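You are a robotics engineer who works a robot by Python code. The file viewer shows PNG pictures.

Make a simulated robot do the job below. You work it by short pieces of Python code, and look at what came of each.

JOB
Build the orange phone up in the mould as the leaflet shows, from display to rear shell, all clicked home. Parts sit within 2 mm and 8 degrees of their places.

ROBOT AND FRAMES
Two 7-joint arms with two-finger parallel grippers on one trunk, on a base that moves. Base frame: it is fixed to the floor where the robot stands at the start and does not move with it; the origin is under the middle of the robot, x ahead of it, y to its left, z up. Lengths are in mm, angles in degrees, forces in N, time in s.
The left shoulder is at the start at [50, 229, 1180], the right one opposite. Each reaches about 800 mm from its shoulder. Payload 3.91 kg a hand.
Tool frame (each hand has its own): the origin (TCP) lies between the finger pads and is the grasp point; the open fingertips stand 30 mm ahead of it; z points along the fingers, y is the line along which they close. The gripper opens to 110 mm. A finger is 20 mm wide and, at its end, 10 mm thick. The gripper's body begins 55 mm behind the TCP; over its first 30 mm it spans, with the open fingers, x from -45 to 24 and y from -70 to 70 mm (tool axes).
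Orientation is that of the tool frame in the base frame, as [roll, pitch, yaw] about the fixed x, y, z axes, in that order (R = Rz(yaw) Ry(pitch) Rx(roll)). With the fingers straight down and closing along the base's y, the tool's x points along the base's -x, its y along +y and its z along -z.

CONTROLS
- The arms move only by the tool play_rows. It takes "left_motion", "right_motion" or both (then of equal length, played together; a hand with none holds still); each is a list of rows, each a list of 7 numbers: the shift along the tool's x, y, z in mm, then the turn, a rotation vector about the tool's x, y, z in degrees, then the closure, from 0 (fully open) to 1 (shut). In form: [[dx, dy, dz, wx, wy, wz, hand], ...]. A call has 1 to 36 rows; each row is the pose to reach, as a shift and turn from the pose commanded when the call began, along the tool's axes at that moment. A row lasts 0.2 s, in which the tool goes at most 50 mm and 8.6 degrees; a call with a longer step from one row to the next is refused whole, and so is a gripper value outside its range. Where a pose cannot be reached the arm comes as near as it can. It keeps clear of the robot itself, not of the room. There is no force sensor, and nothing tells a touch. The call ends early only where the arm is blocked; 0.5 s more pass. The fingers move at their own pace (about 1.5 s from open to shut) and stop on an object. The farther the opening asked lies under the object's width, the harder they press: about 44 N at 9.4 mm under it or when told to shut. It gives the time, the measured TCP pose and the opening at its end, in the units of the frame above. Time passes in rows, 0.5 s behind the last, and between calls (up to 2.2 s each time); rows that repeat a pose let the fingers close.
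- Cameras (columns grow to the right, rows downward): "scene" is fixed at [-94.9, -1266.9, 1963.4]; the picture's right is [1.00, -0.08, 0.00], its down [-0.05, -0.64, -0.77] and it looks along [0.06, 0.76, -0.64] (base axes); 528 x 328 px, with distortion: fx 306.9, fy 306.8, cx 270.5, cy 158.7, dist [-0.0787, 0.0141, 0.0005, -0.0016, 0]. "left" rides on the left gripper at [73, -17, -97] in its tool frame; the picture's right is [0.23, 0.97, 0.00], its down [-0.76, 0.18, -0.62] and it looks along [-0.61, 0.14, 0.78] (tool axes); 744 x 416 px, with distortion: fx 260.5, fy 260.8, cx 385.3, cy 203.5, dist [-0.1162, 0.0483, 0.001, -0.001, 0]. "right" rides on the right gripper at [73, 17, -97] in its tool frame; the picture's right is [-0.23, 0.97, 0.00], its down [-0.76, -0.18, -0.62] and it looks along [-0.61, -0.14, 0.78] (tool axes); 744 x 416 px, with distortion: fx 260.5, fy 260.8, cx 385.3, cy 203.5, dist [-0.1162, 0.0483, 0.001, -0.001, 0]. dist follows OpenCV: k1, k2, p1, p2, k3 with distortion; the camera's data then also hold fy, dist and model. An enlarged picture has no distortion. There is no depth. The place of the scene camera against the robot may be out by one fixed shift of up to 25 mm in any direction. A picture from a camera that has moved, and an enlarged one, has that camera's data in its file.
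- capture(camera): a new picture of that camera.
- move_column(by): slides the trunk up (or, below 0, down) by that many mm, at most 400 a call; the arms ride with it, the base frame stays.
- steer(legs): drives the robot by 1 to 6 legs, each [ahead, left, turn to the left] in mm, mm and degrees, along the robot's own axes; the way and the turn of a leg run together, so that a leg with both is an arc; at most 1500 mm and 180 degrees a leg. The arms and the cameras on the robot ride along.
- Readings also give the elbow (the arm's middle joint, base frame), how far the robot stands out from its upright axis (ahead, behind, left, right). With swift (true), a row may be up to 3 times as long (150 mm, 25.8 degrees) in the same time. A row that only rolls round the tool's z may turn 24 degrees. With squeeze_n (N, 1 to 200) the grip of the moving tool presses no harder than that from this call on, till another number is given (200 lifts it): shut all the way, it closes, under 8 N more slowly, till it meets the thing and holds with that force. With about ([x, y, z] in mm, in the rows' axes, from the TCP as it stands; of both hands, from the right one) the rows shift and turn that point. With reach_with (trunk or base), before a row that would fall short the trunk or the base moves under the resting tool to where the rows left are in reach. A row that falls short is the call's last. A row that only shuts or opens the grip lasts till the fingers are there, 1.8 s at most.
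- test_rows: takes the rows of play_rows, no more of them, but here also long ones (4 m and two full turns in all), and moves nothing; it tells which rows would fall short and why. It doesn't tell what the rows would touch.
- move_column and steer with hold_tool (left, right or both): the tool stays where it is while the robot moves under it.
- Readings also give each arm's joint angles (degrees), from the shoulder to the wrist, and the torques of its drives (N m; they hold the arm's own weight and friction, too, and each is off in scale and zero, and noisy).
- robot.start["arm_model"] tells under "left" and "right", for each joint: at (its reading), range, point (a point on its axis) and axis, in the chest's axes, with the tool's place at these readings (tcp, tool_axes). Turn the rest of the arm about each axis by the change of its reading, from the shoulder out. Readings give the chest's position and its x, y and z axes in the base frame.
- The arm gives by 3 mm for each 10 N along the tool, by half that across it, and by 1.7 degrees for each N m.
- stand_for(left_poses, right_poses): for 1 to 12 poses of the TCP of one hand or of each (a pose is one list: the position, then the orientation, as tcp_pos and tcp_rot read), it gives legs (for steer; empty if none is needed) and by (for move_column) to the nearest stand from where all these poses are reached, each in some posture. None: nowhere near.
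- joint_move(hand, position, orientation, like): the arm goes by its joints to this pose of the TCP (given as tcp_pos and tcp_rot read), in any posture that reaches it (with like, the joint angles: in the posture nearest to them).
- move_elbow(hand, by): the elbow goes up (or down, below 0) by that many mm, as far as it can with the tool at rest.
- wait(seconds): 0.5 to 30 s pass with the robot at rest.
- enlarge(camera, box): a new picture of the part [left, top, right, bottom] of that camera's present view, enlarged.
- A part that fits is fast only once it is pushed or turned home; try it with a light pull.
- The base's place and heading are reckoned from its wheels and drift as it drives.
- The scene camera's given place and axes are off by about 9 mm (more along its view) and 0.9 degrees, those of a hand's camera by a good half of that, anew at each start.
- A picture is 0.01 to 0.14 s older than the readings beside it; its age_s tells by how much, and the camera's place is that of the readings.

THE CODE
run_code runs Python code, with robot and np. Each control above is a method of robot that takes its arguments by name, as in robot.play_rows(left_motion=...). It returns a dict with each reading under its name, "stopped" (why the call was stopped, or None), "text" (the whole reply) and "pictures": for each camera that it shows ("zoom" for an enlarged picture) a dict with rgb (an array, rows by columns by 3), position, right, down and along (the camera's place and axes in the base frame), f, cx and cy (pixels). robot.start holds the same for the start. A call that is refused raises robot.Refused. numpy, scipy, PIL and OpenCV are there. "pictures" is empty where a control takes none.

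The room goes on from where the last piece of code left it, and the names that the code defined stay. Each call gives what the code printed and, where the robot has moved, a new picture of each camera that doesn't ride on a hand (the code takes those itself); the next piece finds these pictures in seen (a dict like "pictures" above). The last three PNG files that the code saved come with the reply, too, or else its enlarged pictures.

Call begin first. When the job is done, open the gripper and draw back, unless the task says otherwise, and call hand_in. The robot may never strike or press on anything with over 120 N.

Request:
begin()

```text
The code runs in /workdir/runs/start0.
time: 0.0
left_tcp_pos: [488.6, 140.7, 1149.1]
left_tcp_rot: [179.9, 0.0, -180.0]
left_grip_width: 110.2
left_joint angles: [108.6, 31.1, -88.2, 85.4, -74.8, 102.4, -123.8]
left_joint torques: [14.79, -1.09, 5.89, -0.91, -0.04, -0.04, -0.08]
left_elbow: [311.3, 372.7, 1267.6]
right_tcp_pos: [381.3, -253.8, 1152.8]
right_tcp_rot: [-179.9, 0.0, -180.0]
right_grip_width: 110.0
right_joint angles: [-20.8, 135.5, 34.1, 113.3, -49.1, 78.7, -138.9]
right_joint torques: [7.02, 4.52, 4.45, -3.95, 0.04, -0.01, -0.04]
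right_elbow: [147.3, -438.1, 1390.1]
trunk travel left (down, up): [-400.0, 103.0]
robot x, y, heading: [-1.1, 1.3, -0.0]
stands out: [537.0, 295.0, 435.0, 513.0]
chest position: [0.0, -0.2, 1180.2]
chest axes: [[1.0, 0.0, 0.0], [0.0, 1.0, 0.0], [0.0, 0.0, 1.0]]
at 0 s; pictures: scene
```

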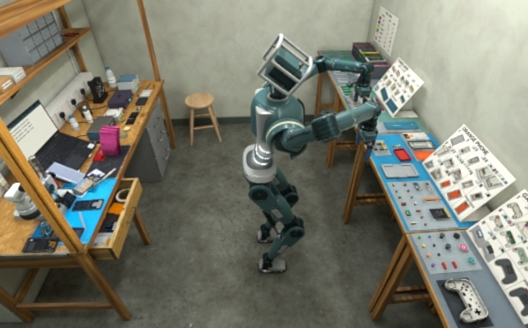

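```python
from PIL import Image
import cv2
def save(p,name,s=1):
    im=Image.fromarray(np.asarray(p['rgb']).astype('uint8'))
    if s!=1: im=im.resize((int(im.width*s),int(im.height*s)),Image.LANCZOS)
    im.save(name)
print(robot.start.keys())
print(robot.start['arm_model'])
r=robot.enlarge(camera='scene',box=[350,100,528,240]); print(r['text']); save(r['pictures']['zoom'],'a.png')
for h in ['left','right']:
    r=robot.capture(camera=h); print(r['text']); save(r['pictures'][h],h+'.png',1.5)
    print({k:v for k,v in r['pictures'][h].items() if k!='rgb'})
```

```text
dict_keys(['stopped', 'text', 'time', 'left_tcp_pos', 'left_tcp_rot', 'left_grip_width', 'left_joint angles', 'left_joint torques', 'left_elbow', 'right_tcp_pos', 'right_tcp_rot', 'right_grip_width', 'right_joint angles', 'right_joint torques', 'right_elbow', 'trunk travel left (down, up)', 'robot x, y, heading', 'stands out', 'chest position', 'chest axes', 'pictures', 'arm_model'])
{'left': {'at': [108.64, 31.14, -88.23, 85.42, -74.76, 102.43, -123.77], 'range': [[-66.0, 170.0], [-23.0, 147.0], [-147.0, 147.0], [2.0, 144.0], [-164.0, 164.0], [-115.0, 115.0], [-172.0, 172.0]], 'point': [[50.0, 164.6, 0.0], [50.0, 229.0, 0.0], [125.4, 277.1, 25.4], [311.0, 372.2, 88.7], [378.6, 306.0, 114.5], [489.4, 140.5, 158.5], [489.4, 140.5, 103.5]], 'axis': [[0.0, -1.0, 0.0], [-0.3196, 0.0, 0.9476], [-0.811, -0.5172, -0.2735], [0.3346, -0.0264, -0.942], [-0.5432, 0.8114, -0.2157], [0.8309, 0.5564, 0.0004], [-0.0006, 0.0002, 1.0]], 'slides': [False, False, False, False, False, False, False], 'tcp': [489.5, 140.4, -31.5], 'tool_axes': [[-1.0, -0.0007, -0.0006], [-0.0007, 1.0, -0.0002], [0.0006, -0.0002, -1.0]]}, 'right': {'at': [-20.76, 135.48, 34.13, 113.34, -49.13, 78.7, -138.86], 'range': [[-66.0, 170.0], [-23.0, 147.0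], [-147.0, 147.0], [2.0, 144.0], [-164.0, 164.0], [-115.0, 115.0], [-172.0, 172.0]], 'point': [[50.0, -164.6, 0.0], [50.0, -229.0, 0.0], [73.5, -294.2, 62.0], [146.6, -438.3, 208.2], [229.4, -386.1, 202.2], [380.1, -254.5, 162.3], [380.1, -254.5, 107.3]], 'axis': [[0.0, -1.0, 0.0], [-0.9351, 0.0, 0.3544], [0.2527, -0.7011, 0.6668], [-0.319, 0.5902, 0.7415], [0.7385, 0.6451, -0.1959], [-0.6579, 0.7531, 0.0], [0.0001, 0.0001, -1.0]], 'slides': [False, False, False, False, False, False, False], 'tcp': [380.1, -254.5, -27.7], 'tool_axes': [[-1.0, 0.0, -0.0001], [0.0, 1.0, 0.0001], [0.0001, 0.0001, -1.0]]}}
2.20 times; it has an f, cx and cy of its own
taken
{'position': array([ 417.2,  124.4, 1245.9]), 'right': array([-2.290e-01,  9.734e-01, -5.000e-04]), 'down': array([0.7607, 0.1793, 0.6238]), 'along': array([ 0.6073,  0.1425, -0.7815]), 'f': 260.5, 'cx': 385.3, 'cy': 203.5, 'fy': 260.8, 'dist': array([-0.1162,  0.0483,  0.001 , -0.001 ,  0.    ]), 'model': 'radial', 'age_s': 0.041}
taken
{'position': array([ 306.5, -236.4, 1250.5]), 'right': array([0.2269, 0.9739, 0.0016]), 'down': array([ 0.7618, -0.1785,  0.6227]), 'along': array([ 0.6067, -0.1401, -0.7825]), 'f': 260.5, 'cx': 385.3, 'cy': 203.5, 'fy': 260.8, 'dist': array([-0.1162,  0.0483,  0.001 , -0.001 ,  0.    ]), 'model': 'radial', 'age_s': 0.027}
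at 0 s; pictures: a.png, left.png, right.png
```

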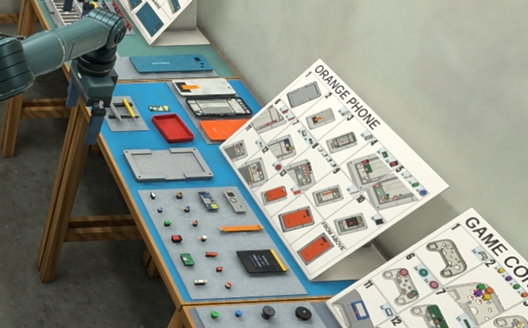

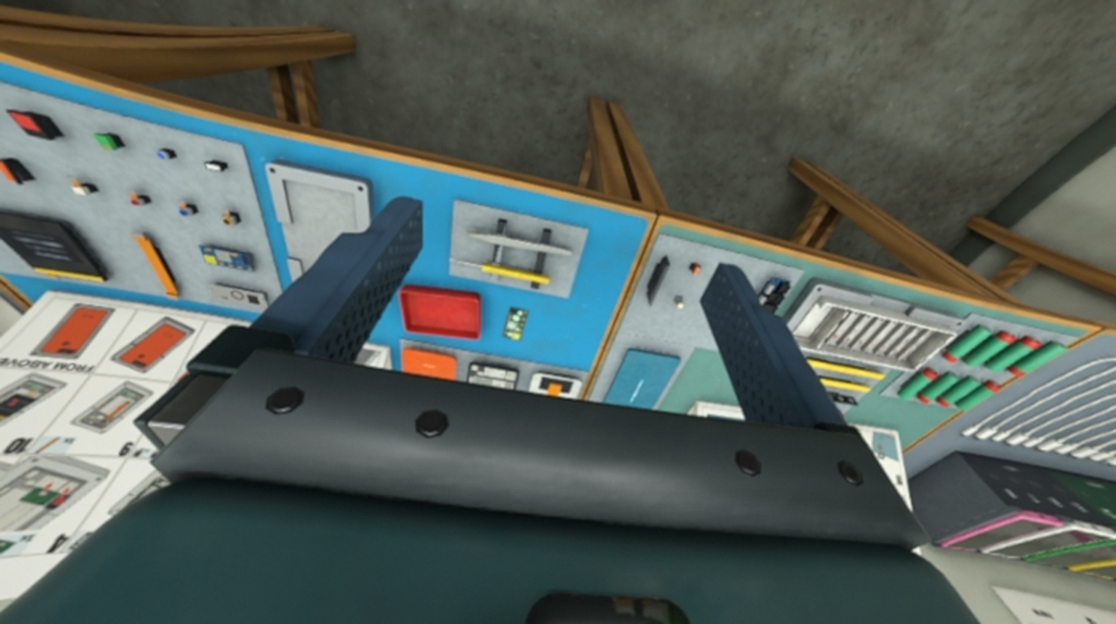

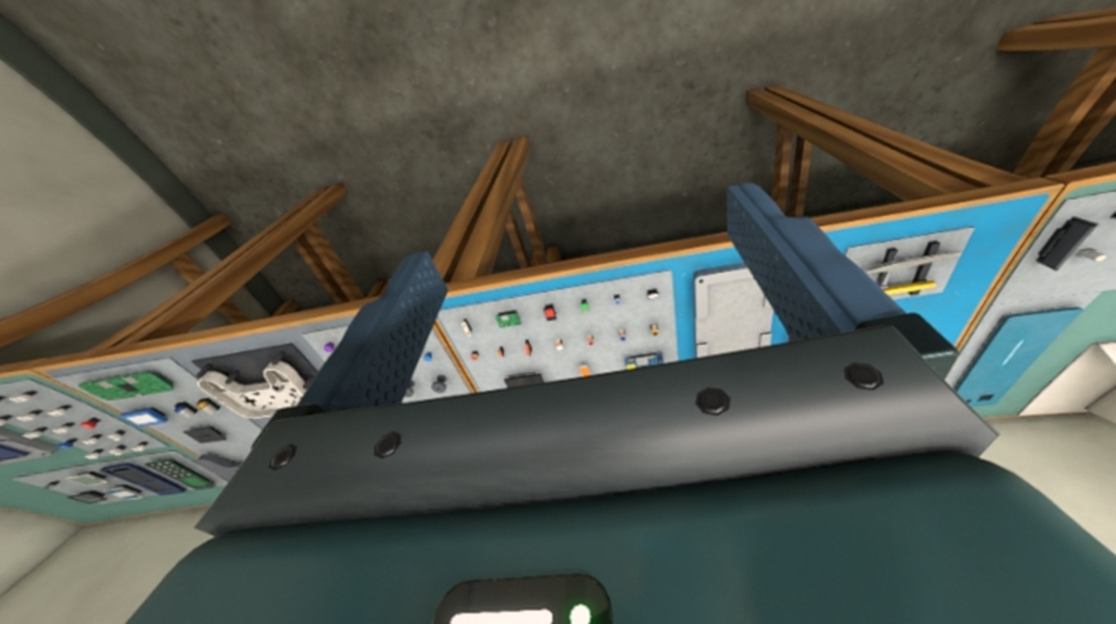

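```python
r=robot.enlarge(camera='scene',box=[415,120,515,225]); print(r['text']); save(r['pictures']['zoom'],'a.png',2)
r=robot.enlarge(camera='scene',box=[370,120,450,180]); print(r['text']); save(r['pictures']['zoom'],'b.png',2)
r=robot.enlarge(camera='scene',box=[380,170,470,235]); print(r['text']); save(r['pictures']['zoom'],'c.png',2)
print({k:v for k,v in r['pictures']['zoom'].items() if k!='rgb'}, r['pictures']['zoom']['rgb'].shape)
```

```text
2.96 times; it has an f, cx and cy of its own
5.31 times; it has an f, cx and cy of its own
4.84 times; it has an f, cx and cy of its own
{'position': array([  -94.9, -1266.9,  1963.4]), 'right': array([ 0.9966, -0.0825,  0.    ]), 'down': array([-0.0531, -0.6415, -0.7653]), 'along': array([ 0.0631,  0.7627, -0.6437]), 'f': 1484.0, 'cx': -506.8, 'cy': -55.3, 'age_s': 0.065} (328, 528, 3)
at 0 s; pictures: a.png, b.png, c.png
```

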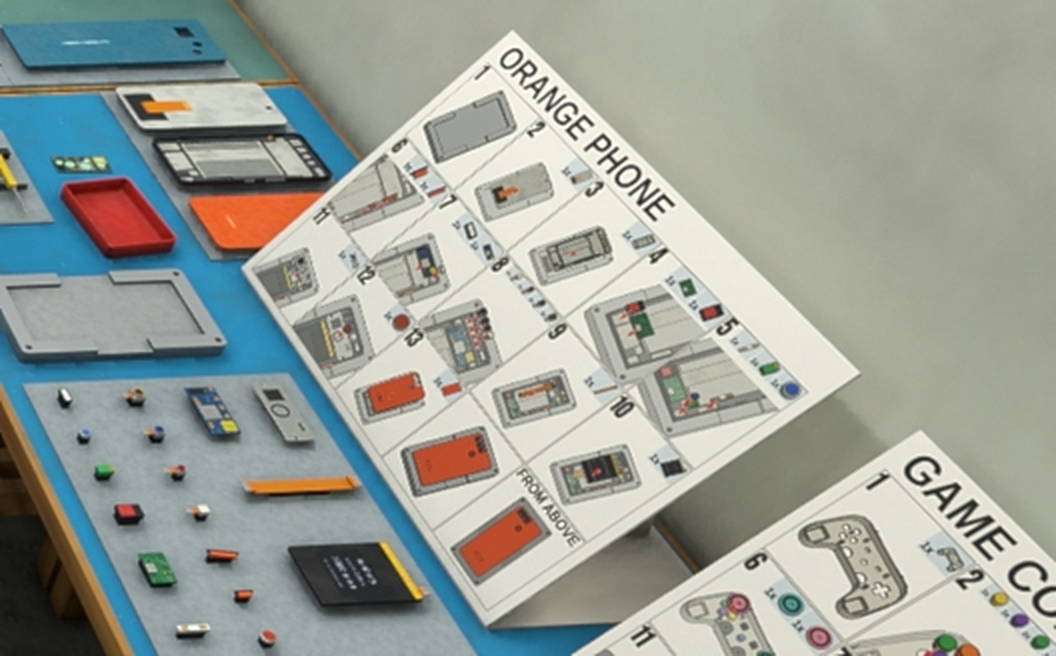

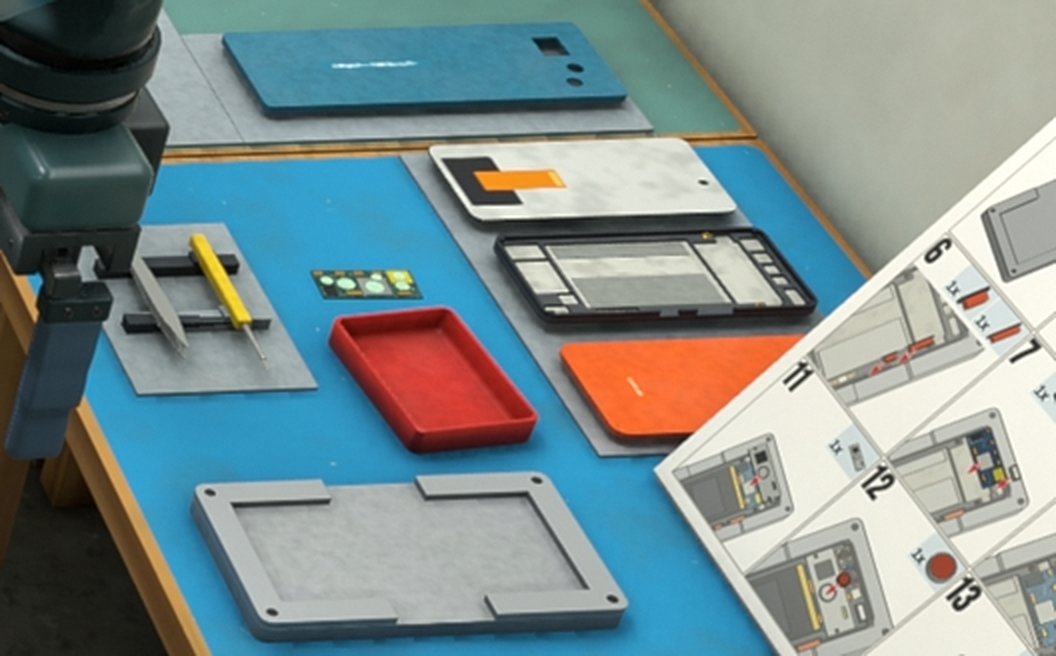

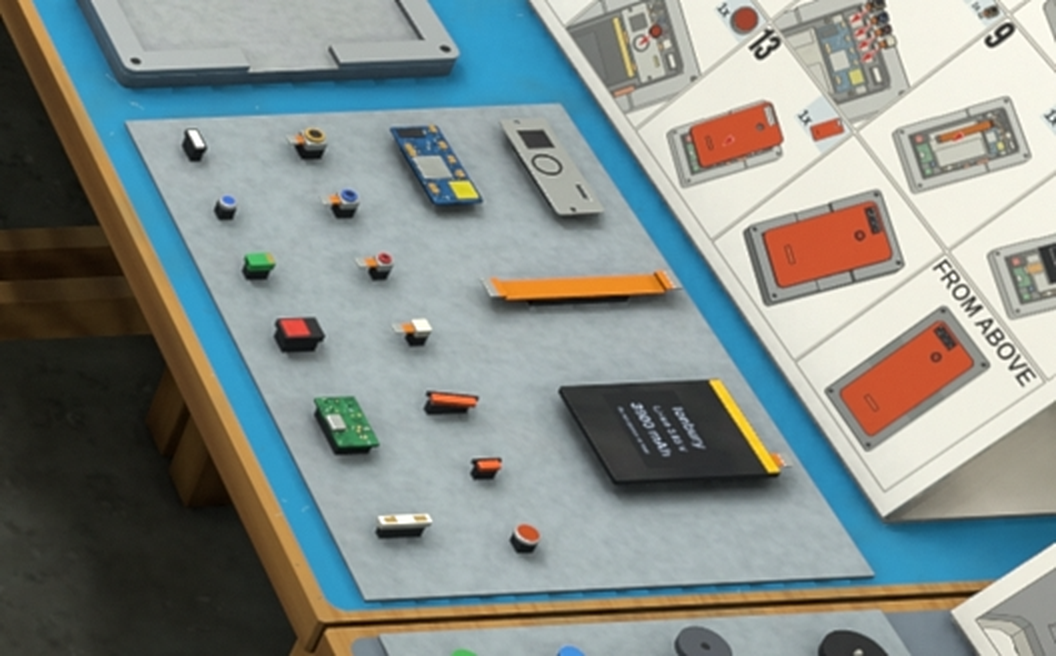

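```python
from scipy.spatial.transform import Rotation as Rot, Slerp
import json, pickle
ST={}
def upd(r):
    for k,v in r.items():
        if k not in('pictures','text'): ST[k]=v
    return r
upd(robot.start)
def RM(rpy): return Rot.from_euler('xyz',rpy,degrees=True).as_matrix()
def RPY(R): return Rot.from_matrix(R).as_euler('xyz',degrees=True)
def pose(h): return np.array(ST[h+'_tcp_pos'],float), RM(ST[h+'_tcp_rot'])
def ray(p,u,v):
    f=p['f'];fy=p.get('fy',f)
    if 'dist' in p and p['dist'] is not None:
        K=np.array([[f,0,p['cx']],[0,fy,p['cy']],[0,0,1.]])
        x,y=cv2.undistortPointsIter(np.array([[[u,v]]],float),K,np.array(p['dist'],float),None,None,(3,50,1e-9))[0,0]
    else: x,y=(u-p['cx'])/f,(v-p['cy'])/fy
    d=np.array(p['right'])*x+np.array(p['down'])*y+np.array(p['along'])
    return np.array(p['position'],float),d/np.linalg.norm(d)
def onz(p,u,v,z):
    o,d=ray(p,u,v); return o+d*(z-o[2])/d[2]
def proj(p,X):
    X=np.atleast_2d(X)-np.array(p['position']); c=np.stack([X@p['right'],X@p['down'],X@p['along']],1)
    x=c[:,0]/c[:,2];y=c[:,1]/c[:,2]
    if 'dist' in p and p['dist'] is not None:
        k1,k2,p1,p2,k3=p['dist'];r2=x*x+y*y;g=1+k1*r2+k2*r2**2+k3*r2**3
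        x,y=x*g+2*p1*x*y+p2*(r2+2*x*x),y*g+p1*(r2+2*y*y)+2*p2*x*y
    return np.stack([x*p['f']+p['cx'],y*p.get('fy',p['f'])+p['cy']],1)
def tri(rays):
    A=np.zeros((3,3));b=np.zeros(3)
    for o,d in rays:
        M=np.eye(3)-np.outer(d,d);A+=M;b+=M@o
    X=np.linalg.solve(A,b)
    return X,[round(float(np.linalg.norm(np.cross(X-o,d))),2) for o,d in rays]
np.set_printoptions(precision=2,suppress=True,linewidth=160)
L=robot.capture(camera='left')['pictures']['left'];Rr=robot.capture(camera='right')['pictures']['right']
S=robot.enlarge(camera='scene',box=[380,170,470,235])['pictures']['zoom']
for n,l,rr,s in [('red',(30,123),(550,312),(297,328)),('green',(107,141),(585,304),(258,262)),('white',(214,165),(653,293),(194,138))]:
    print(n,tri([ray(L,l[0]/1.5,l[1]/1.5),ray(Rr,rr[0]/1.5,rr[1]/1.5)]),tri([ray(L,l[0]/1.5,l[1]/1.5),ray(Rr,rr[0]/1.5,rr[1]/1.5),ray(S,s[0]/2,s[1]/2)]))
S=robot.enlarge(camera='scene',box=[415,120,515,225])['pictures']['zoom']
for q in [(243,268),(488,628),(226,345),(0,275),(320,180)]: print(onz(S,q[0]/2,q[1]/2,850))
```

```text
red (array([ 616.64, -345.48,  860.86]), [4.37, 4.37]) (array([ 620.84, -347.53,  859.63]), [2.37, 7.16, 5.65])
green (array([ 615.97, -298.67,  859.65]), [5.13, 5.13]) (array([ 620.92, -301.14,  857.43]), [3.08, 8.11, 5.9])
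white (array([ 616.68, -211.13,  860.71]), [4.52, 4.52]) (array([ 622.29, -213.28,  858.04]), [2.63, 7.95, 6.63])
[868.06 -55.45 850.  ]
[ 857.99 -474.5   850.  ]
[ 803.78 -155.53  850.  ]
[637.49 -46.37 850.  ]
[1006.78   67.1   850.  ]
at 0 s; pictures: 010_zoom.png, 011_zoom.png
```

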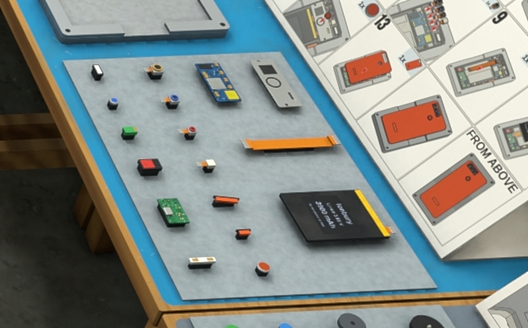

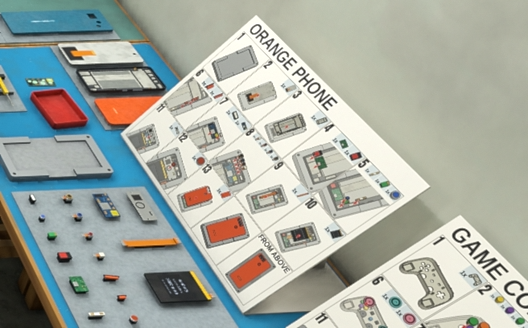

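```python
CMD={h:pose(h) for h in ['left','right']}
GR={'left':0.,'right':0.}
def resync(h=None):
    for k in ([h] if h else ['left','right']): CMD[k]=pose(k)
def clo(w): return float(np.clip(1-w/110.,0,1))
def mkrows(h,wps,step=40,rstep=7.5):
    # wps: list of (pos,R,grip[,step])
    p0,R0=CMD[h]; rows=[]; pp,RR,gg=p0,R0,GR[h]
    for w in wps:
        p,R,g=w[:3]; st=w[3] if len(w)>3 else step
        p=pp if p is None else np.array(p,float); R=RR if R is None else R; g=gg if g is None else g
        rv=Rot.from_matrix(RR.T@R).as_rotvec()
        n=int(max(1,np.ceil(np.linalg.norm(p-pp)/st),np.ceil(np.degrees(np.linalg.norm(rv))/rstep)))
        for i in range(1,n+1):
            pi=pp+(p-pp)*i/n; Ri=RR@Rot.from_rotvec(rv*i/n).as_matrix()
            rows.append((pi,Ri,g))
        pp,RR,gg=p,R,g
    return rows
def torow(h,rows):
    p0,R0=CMD[h]
    return [[float(x) for x in list(R0.T@(p-p0))+list(Rot.from_matrix(R0.T@R).as_rotvec(degrees=True))+[g]] for p,R,g in rows]
def path(h,wps,step=40,rstep=7.5,verbose=True,**kw):
    rows=mkrows(h,wps,step,rstep)
    while rows:
        c,rows=rows[:36],rows[36:]
        r=upd(robot.play_rows(**{h+'_motion':torow(h,c)},**kw))
        CMD[h]=(c[-1][0],c[-1][1]);GR[h]=c[-1][2]
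        if r['stopped']:
            print('STOPPED',r['stopped']); print(r['text']); resync(h); raise RuntimeError('stopped')
    p,R=pose(h)
    if verbose: print(h,'at',p,RPY(R),'err',p-CMD[h][0],Rot.from_matrix(R@CMD[h][1].T).as_rotvec(degrees=True),'w',ST[h+'_grip_width'],'t',ST['time'])
    return r
def go(h,p=None,R=None,g=None,**kw): return path(h,[(p,R,g)],**kw)
def test(h,wps):
    rows=mkrows(h,wps,step=100,rstep=20)
    r=robot.test_rows(**{h+'_motion':torow(h,rows)}); return r['text']
DOWN=np.diag([-1.,1,-1])
def Rz(a): return Rot.from_euler('z',a,degrees=True).as_matrix()
def Ry(a): return Rot.from_euler('y',a,degrees=True).as_matrix()
def Rx(a): return Rot.from_euler('x',a,degrees=True).as_matrix()
def TD(yaw=0,pitch=0): return Rz(yaw)@Ry(-pitch)@DOWN  # pitch>0: fingers lean forward
def P6(p,R): return [float(x) for x in list(p)+list(RPY(R))]
pts=[(620,-470,880),(830,-430,880),(800,-220,880),(700,-110,880),(900,0,880),(900,180,880)]
print(robot.stand_for(right_poses=[P6(p,TD()) for p in pts])['text'])
print(robot.stand_for(right_poses=[P6(p,TD()) for p in pts[:4]],left_poses=[P6(p,TD()) for p in pts[3:]])['text'])
print(robot.stand_for(right_poses=[P6(p,TD(y)) for p in pts[:4] for y in(0,90)],left_poses=[P6(p,TD()) for p in pts[3:]])['text'])
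print(robot.stand_for(right_poses=[P6(p,TD(y)) for p in pts[:4] for y in(0,-90)],left_poses=[P6(p,TD()) for p in pts[3:]])['text'])
print(test('right',[((600,-270,1150),TD(0,25),0)]))
r=robot.enlarge(camera='scene',box=[230,130,450,320]); save(r['pictures']['zoom'],'a.png',2)
```

```text
legs: [[300.0, 75.0, 0.0], [0.0, 0.0, 30.0]]
by: -100.0
legs: [[375.0, -150.0, 0.0]]
by: 0.0
legs: [[375.0, -150.0, 0.0], [0.0, 0.0, -15.0]]
by: 0.0
legs: [[375.0, -150.0, 0.0], [0.0, 0.0, -15.0]]
by: 0.0
every row is in reach
at 0 s; pictures: scene, a.png
```

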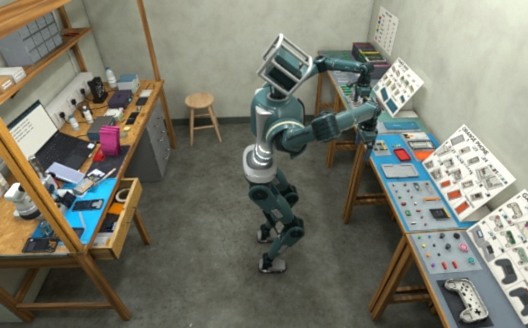

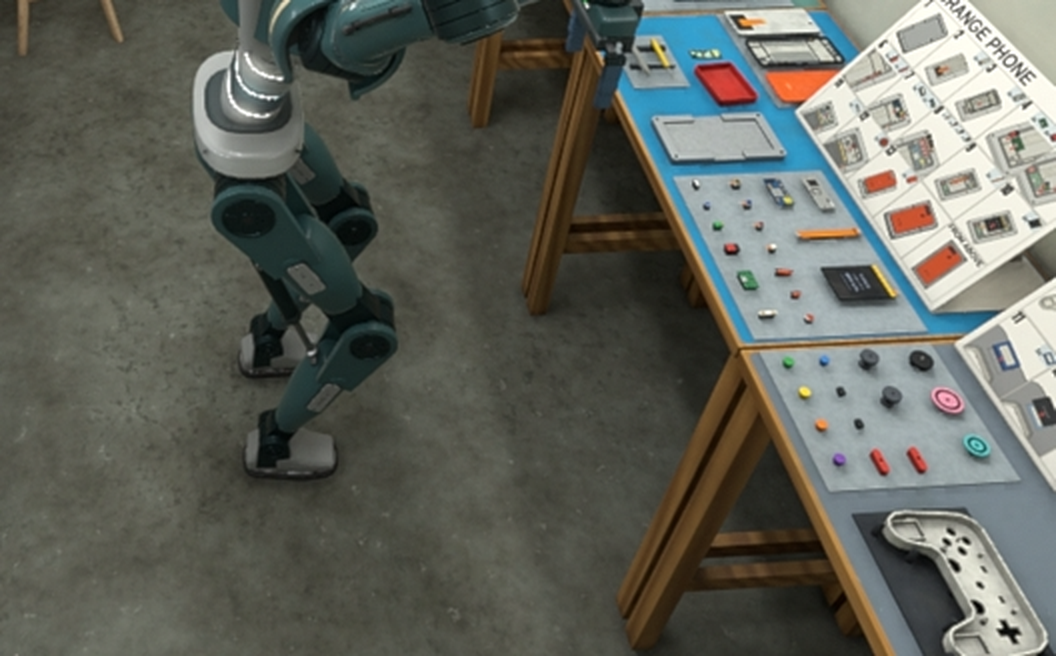

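```python
go('right',(640,-240,1130),TD(0,28))
def cap(h,name=None,s=1.5):
    p=robot.capture(camera=h)['pictures'][h]
    if name: save(p,name,s)
    return p
def zoom(h,box,name=None,s=1.5):
    p=robot.enlarge(camera=h,box=[float(b) for b in box])['pictures']['zoom']
    if name: save(p,name,s)
    return p
p=cap('right','a.png')
```

```text
right at [ 637.7 -240.5 1131.7] [180.   27.8 179.9] err [-2.3 -0.5  1.7] [ 0.   0.2 -0.1] w 110.0 t 1.9
at 2 s; pictures: scene, a.png
```

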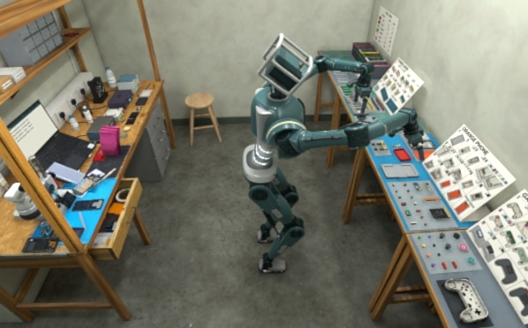

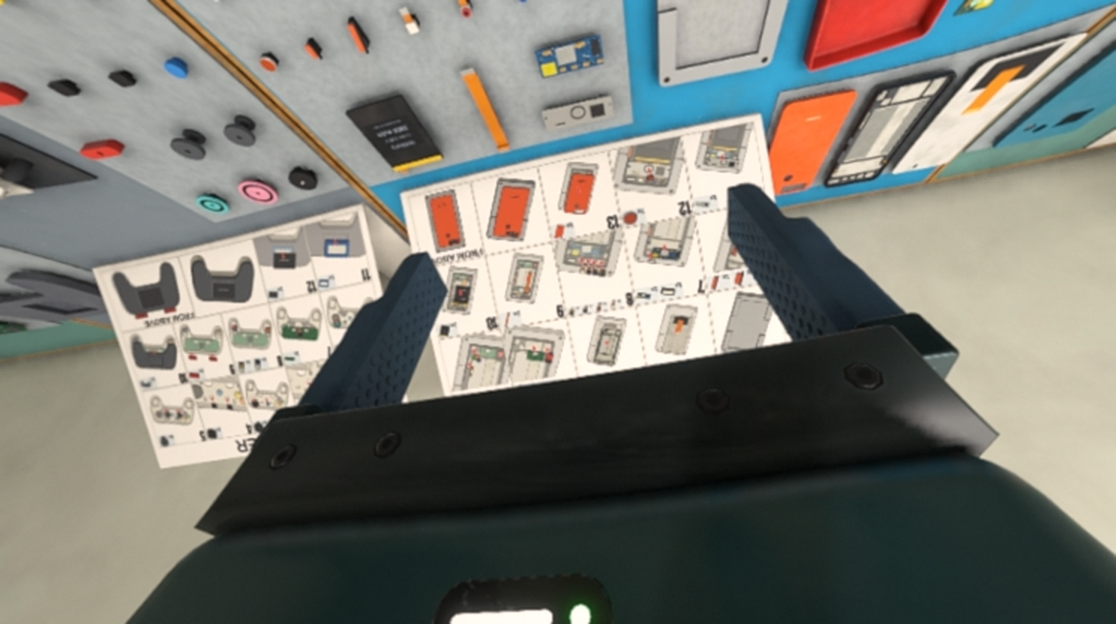

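```python
go('right',(380,-250,1150),TD(0,0))
go('left',(380,200,1150),TD(0,0))
r=upd(robot.steer(legs=[[290,-130,0]])); print(r['text']); resync()
```

```text
right at [ 376.5 -250.4 1149. ] [-179.9    0.2  179.8] err [-3.5 -0.4 -1. ] [-0.1 -0.2 -0.2] w 110.0 t 3.8
left at [ 381.5  200.6 1149. ] [-179.9    0.2 -180. ] err [ 1.5  0.6 -1. ] [-0.1 -0.2 -0. ] w 110.2 t 5.1
time: 7.5
left_tcp_pos: [675.9, 69.2, 1148.7]
left_tcp_rot: [-180.0, 0.0, 179.8]
left_grip_width: 110.2
left_joint angles: [112.0, 50.7, -85.3, 113.0, -68.2, 104.0, -114.3]
left_joint torques: [11.11, -1.94, 5.21, -2.05, 0.08, -0.11, -0.2]
left_elbow: [541.1, 325.8, 1261.0]
right_tcp_pos: [670.4, -382.3, 1149.1]
right_tcp_rot: [-180.0, -0.1, 179.6]
right_grip_width: 110.0
right_joint angles: [-37.1, 125.1, 57.2, 114.1, -59.4, 90.9, -129.0]
right_joint torques: [7.35, 4.37, 5.27, -3.35, 0.07, 0.02, -0.02]
right_elbow: [468.4, -603.9, 1323.9]
trunk travel left (down, up): [-398.0, 105.0]
robot x, y, heading: [295.8, -129.8, -0.3]
stands out: [427.0, 295.0, 518.0, 544.0]
chest position: [294.5, -129.8, 1177.8]
chest axes: [[1.0, -0.0032, -0.0003], [0.0032, 1.0, 0.0001], [0.0003, -0.0001, 1.0]]
at 8 s; pictures: scene
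```

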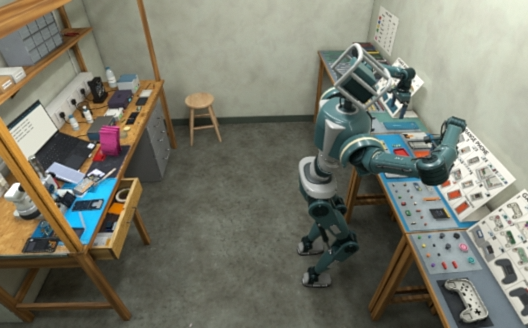

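```python
go('right',(760,-235,1130),TD(0,35))
p=cap('right','a.png')
```

```text
right at [ 760.  -233.7 1129.1] [ 179.9   35.1 -179.9] err [ 0.   1.3 -0.9] [ 0.08 -0.1   0.16] w 110.0 t 9.0
at 9 s; pictures: scene, a.png
```

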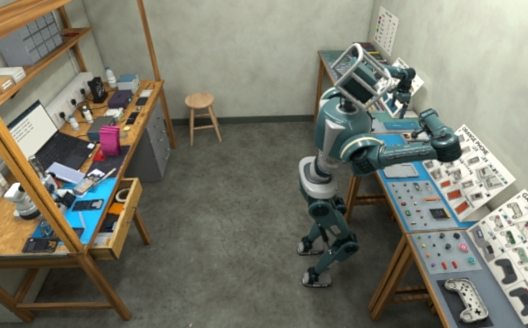

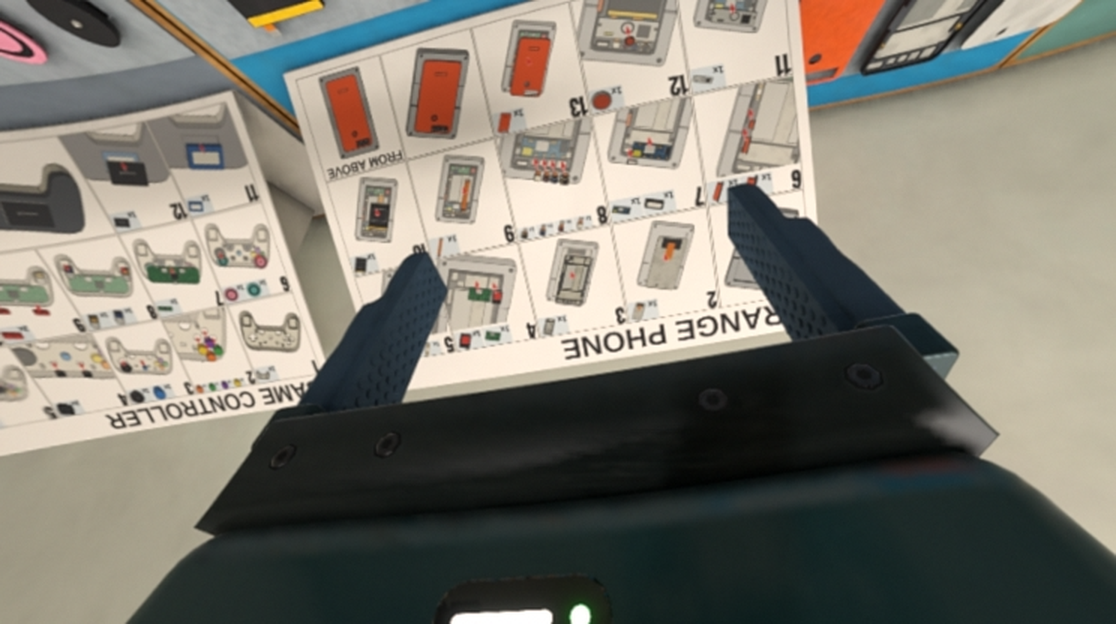

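```python
def zr(h,c,w,name,s=1.5,rot=True):
    hh=w*416/744
    x0=min(max(c[0]-w/2,0),744-w);y0=min(max(c[1]-hh/2,0),416-hh)
    p=zoom(h,[x0,y0,x0+w,y0+hh])
    im=Image.fromarray(p['rgb'].astype('uint8'))
    if rot: im=im.rotate(180)
    if name: im.resize((int(im.width*s),int(im.height*s)),Image.LANCZOS).save(name)
    return p
zr('right',(420,180),150,'a.png');zr('right',(320,195),124,'b.png');zr('right',(470,95),140,'c.png')
```

```text
at 9 s; pictures: a.png, b.png, c.png
```

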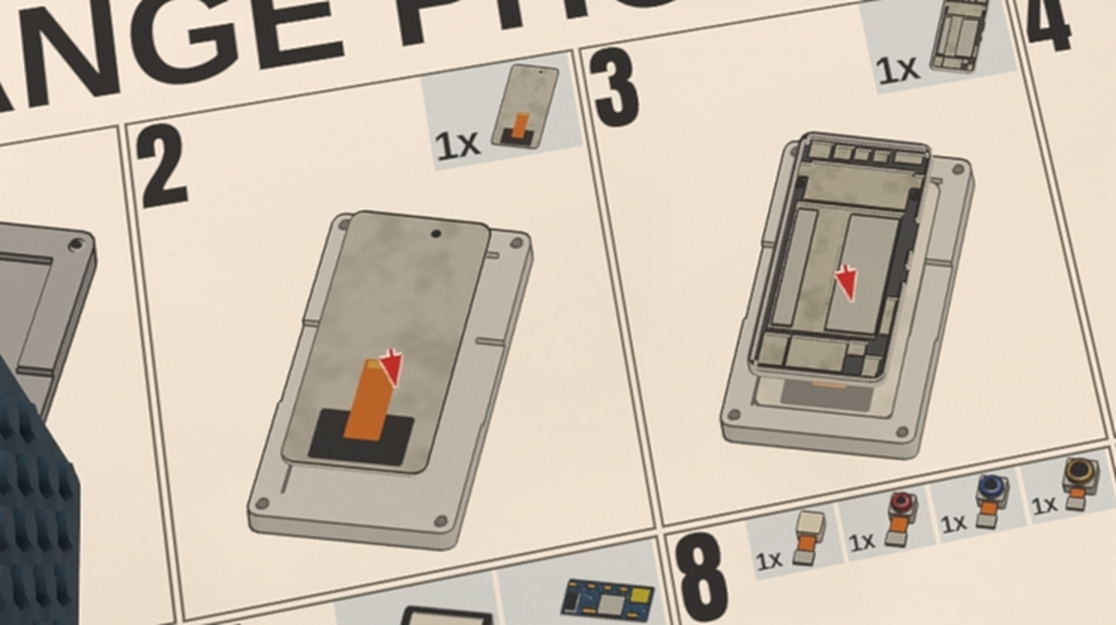

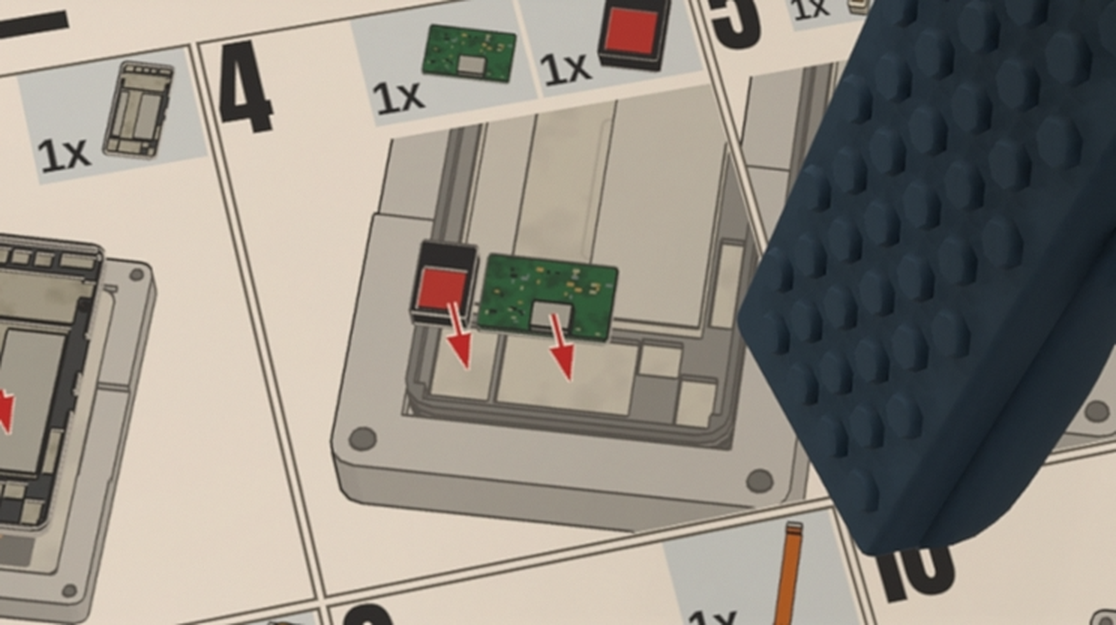

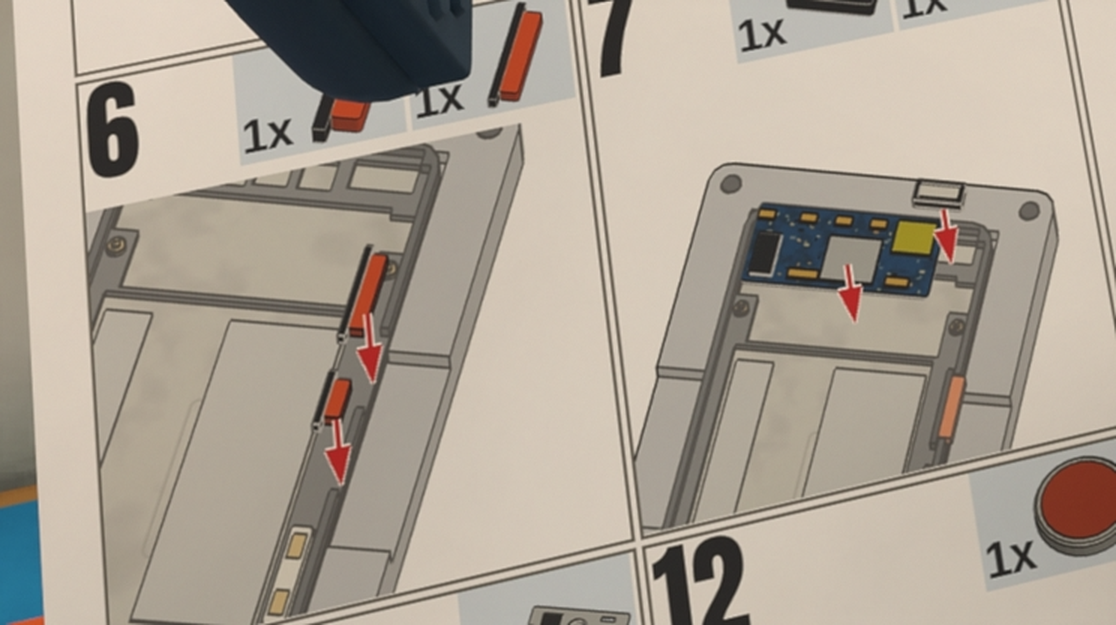

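```python
zr('right',(372,122),124,'a.png');zr('right',(280,135),140,'b.png');zr('right',(400,42),150,'c.png')
```

```text
at 9 s; pictures: a.png, b.png, c.png
```

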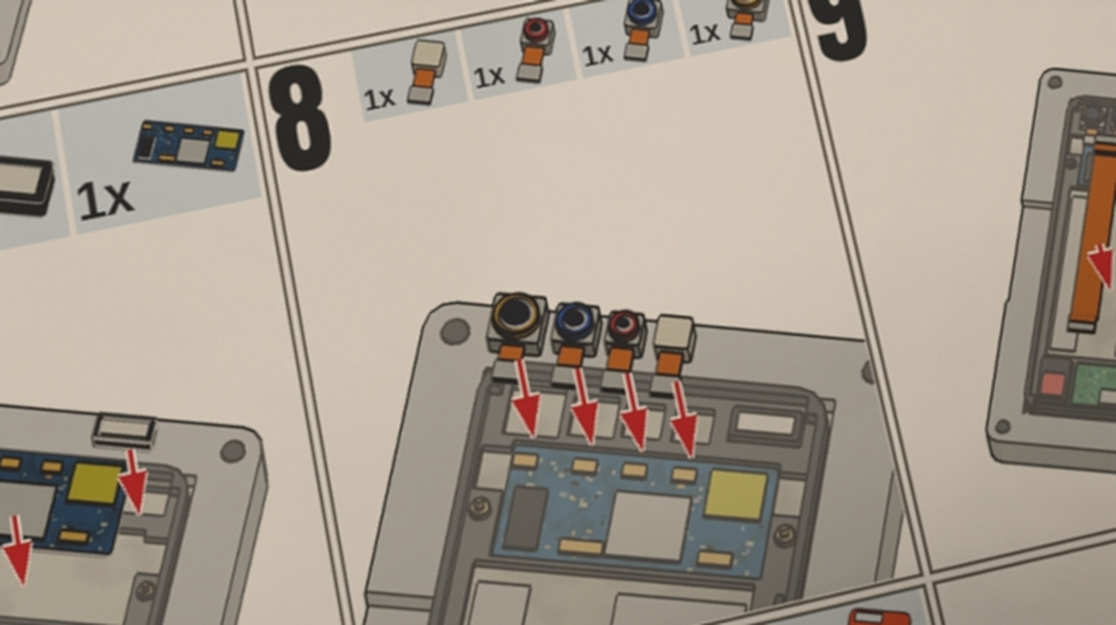

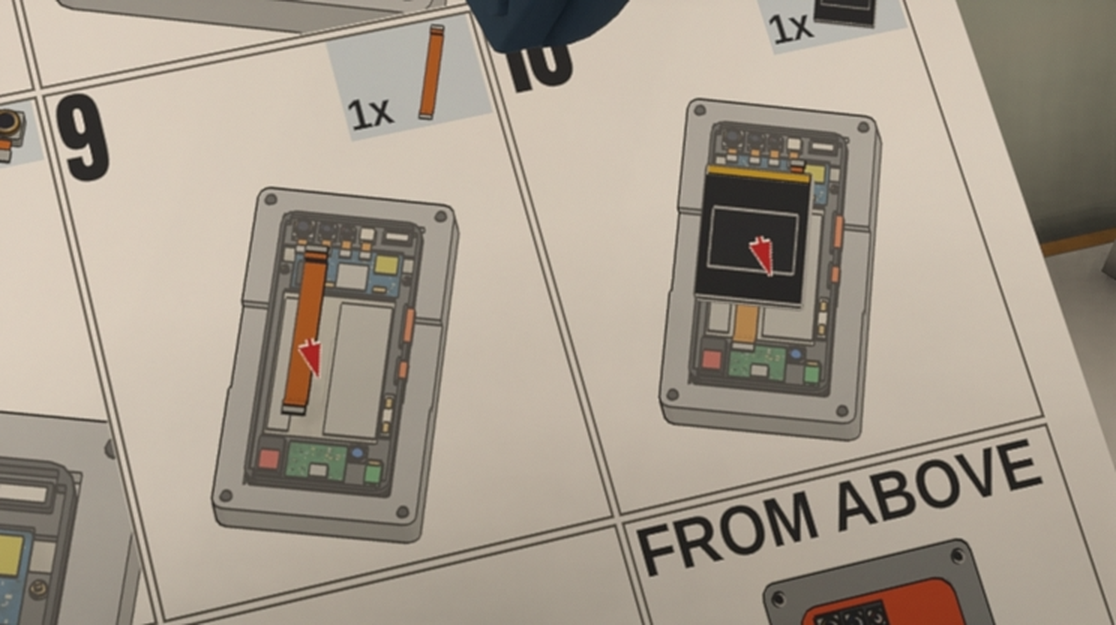

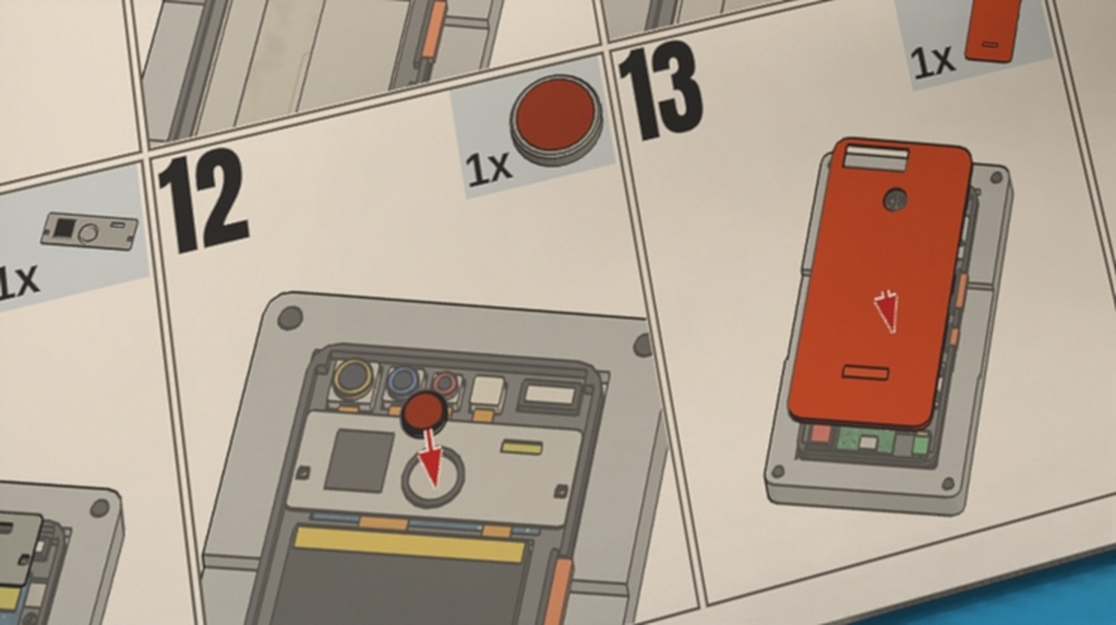

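```python
zr('right',(265,65),150,'c.png')
go('right',(780,-330,1130),TD(0,40))
p=cap('right','a.png')
```

```text
right at [ 781.1 -328.5 1127.8] [-179.9   40.2 -179.7] err [ 1.1  1.5 -2.2] [-0.08 -0.2   0.24] w 110.0 t 10.0
at 10 s; pictures: scene, c.png, a.png
```

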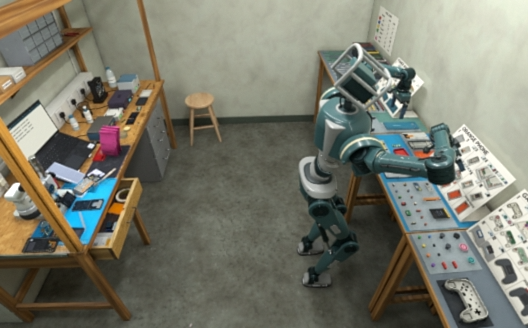

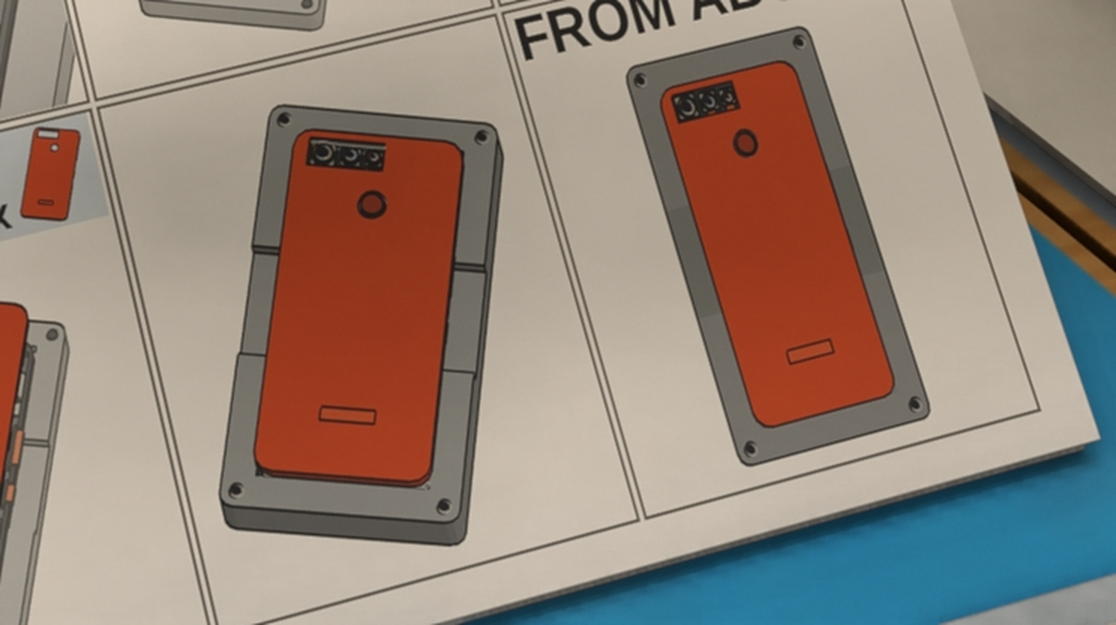

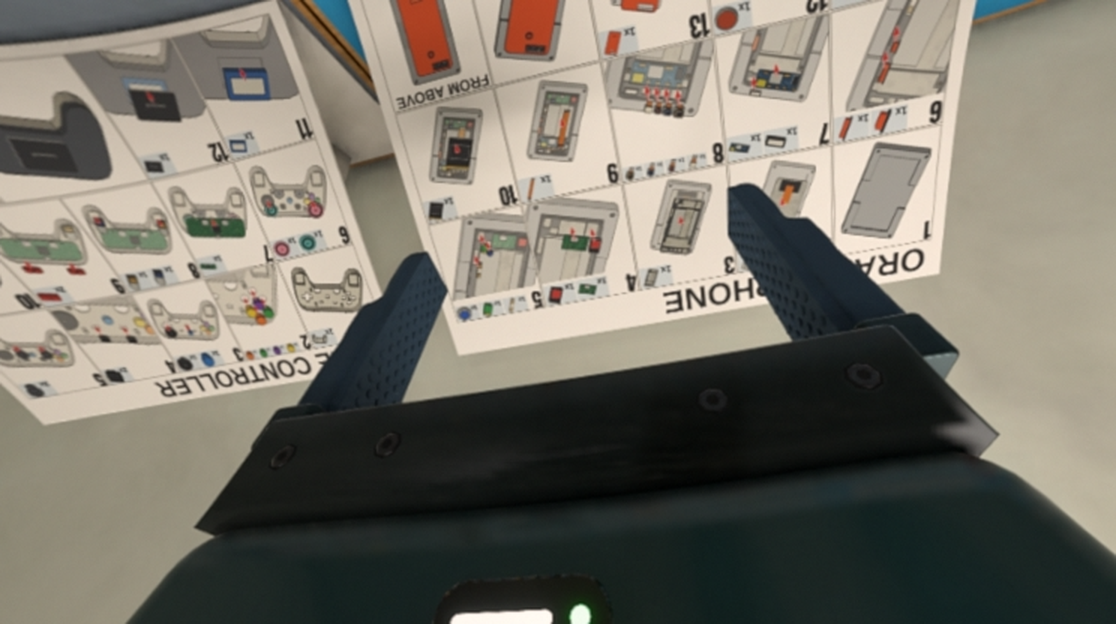

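```python
zr('right',(345,180),130,'a.png');zr('right',(575,95),170,'b.png');zr('right',(340,95),130,'c.png',2)
```

```text
at 10 s; pictures: a.png, b.png, c.png
```

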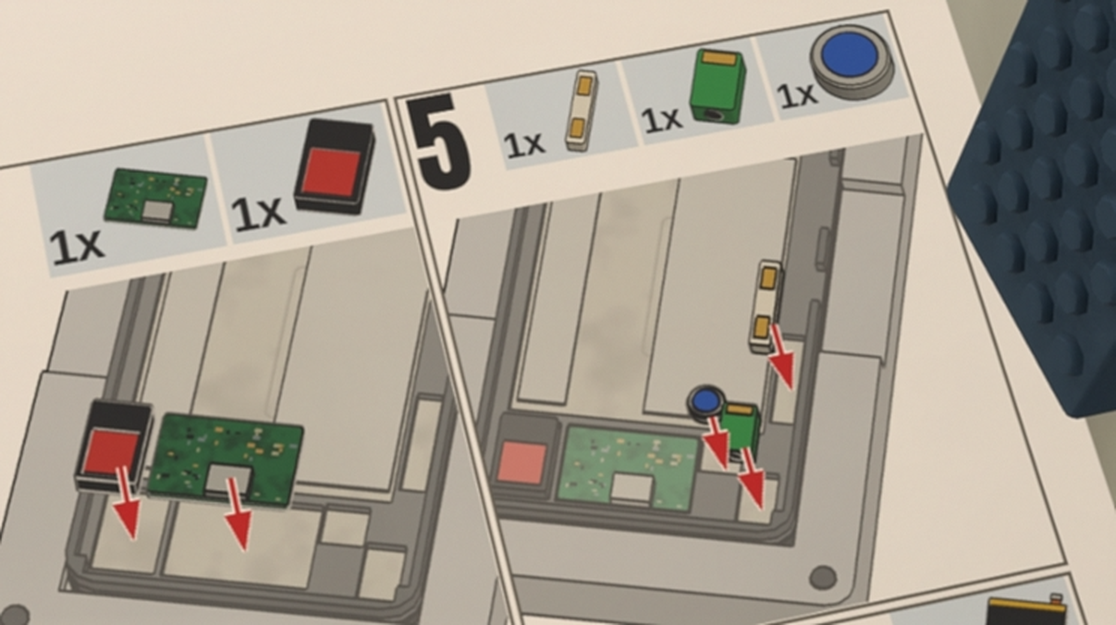

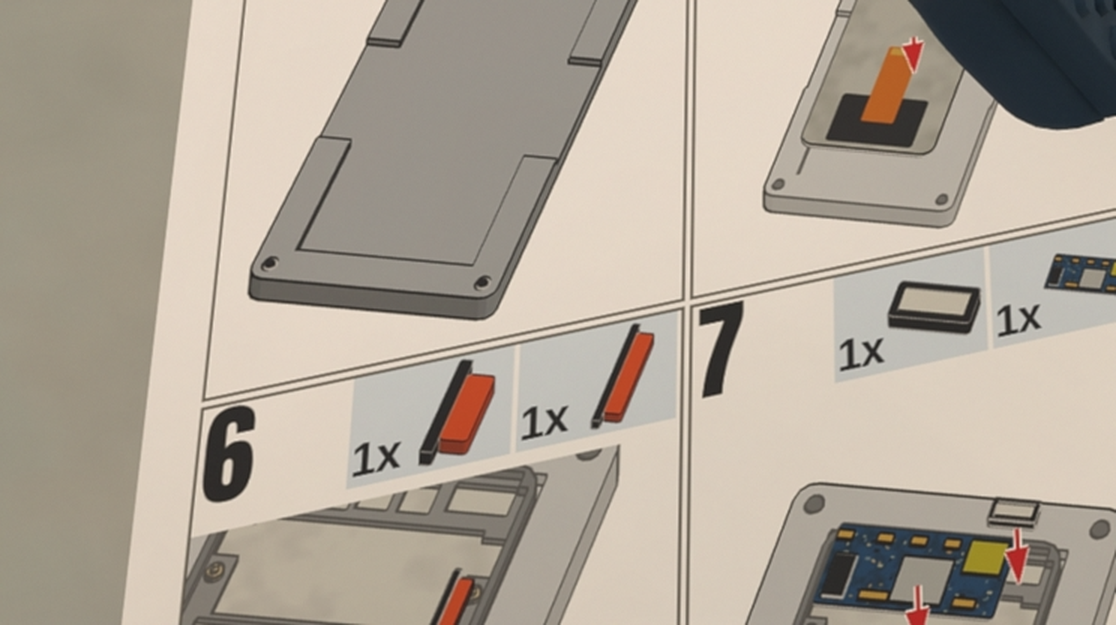

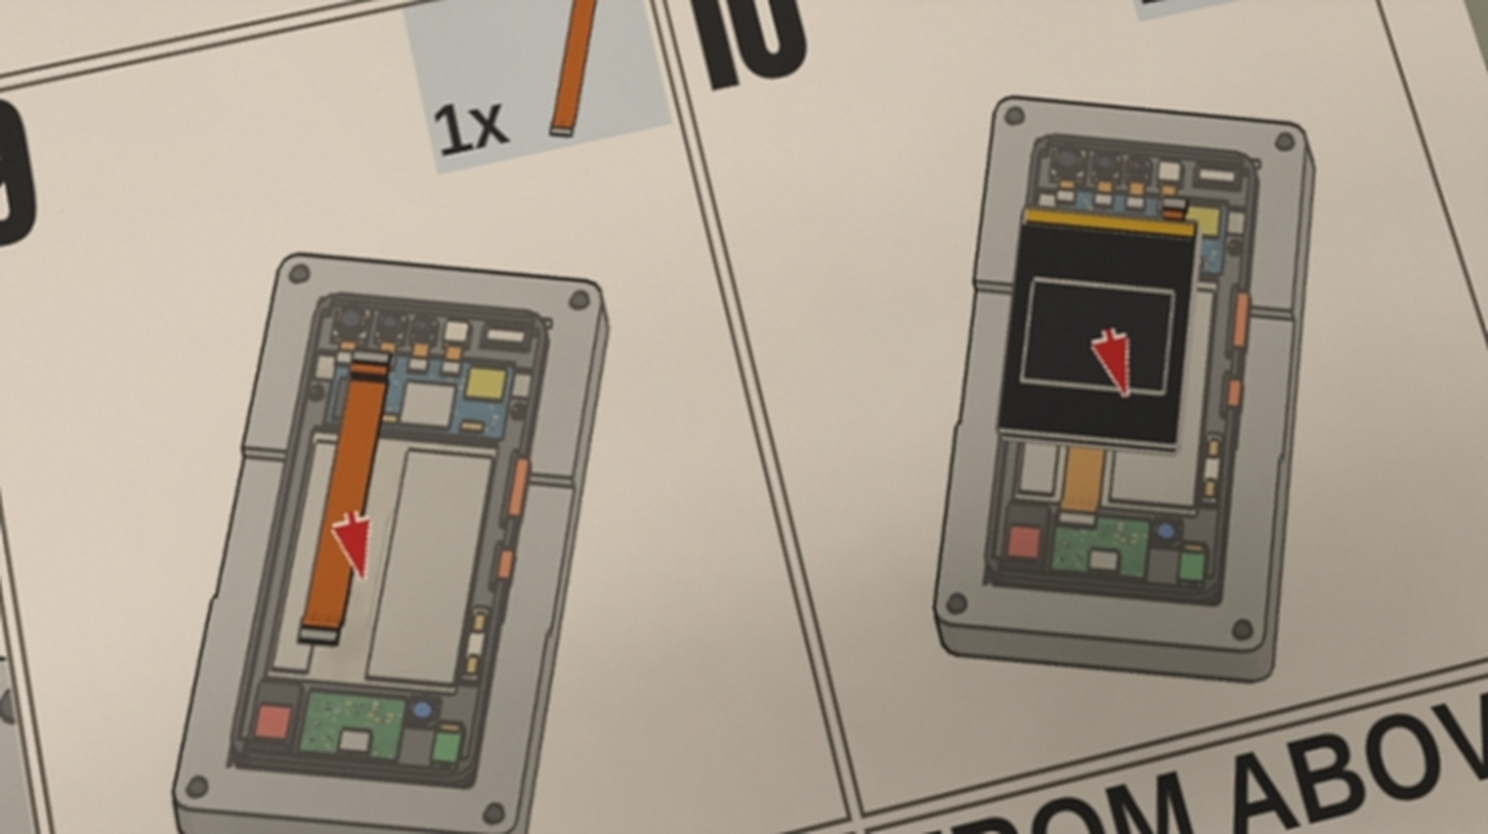

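```python
go('right',(760,-130,1090),TD(0,25))
p=cap('right','a.png')
```

```text
right at [ 767.9 -222.6 1109.5] [-180.    32.2 -180. ] err [  7.9 -92.6  19.5] [-0.  -7.2  0. ] w 110.0 t 11.3
at 11 s; pictures: scene, a.png
```

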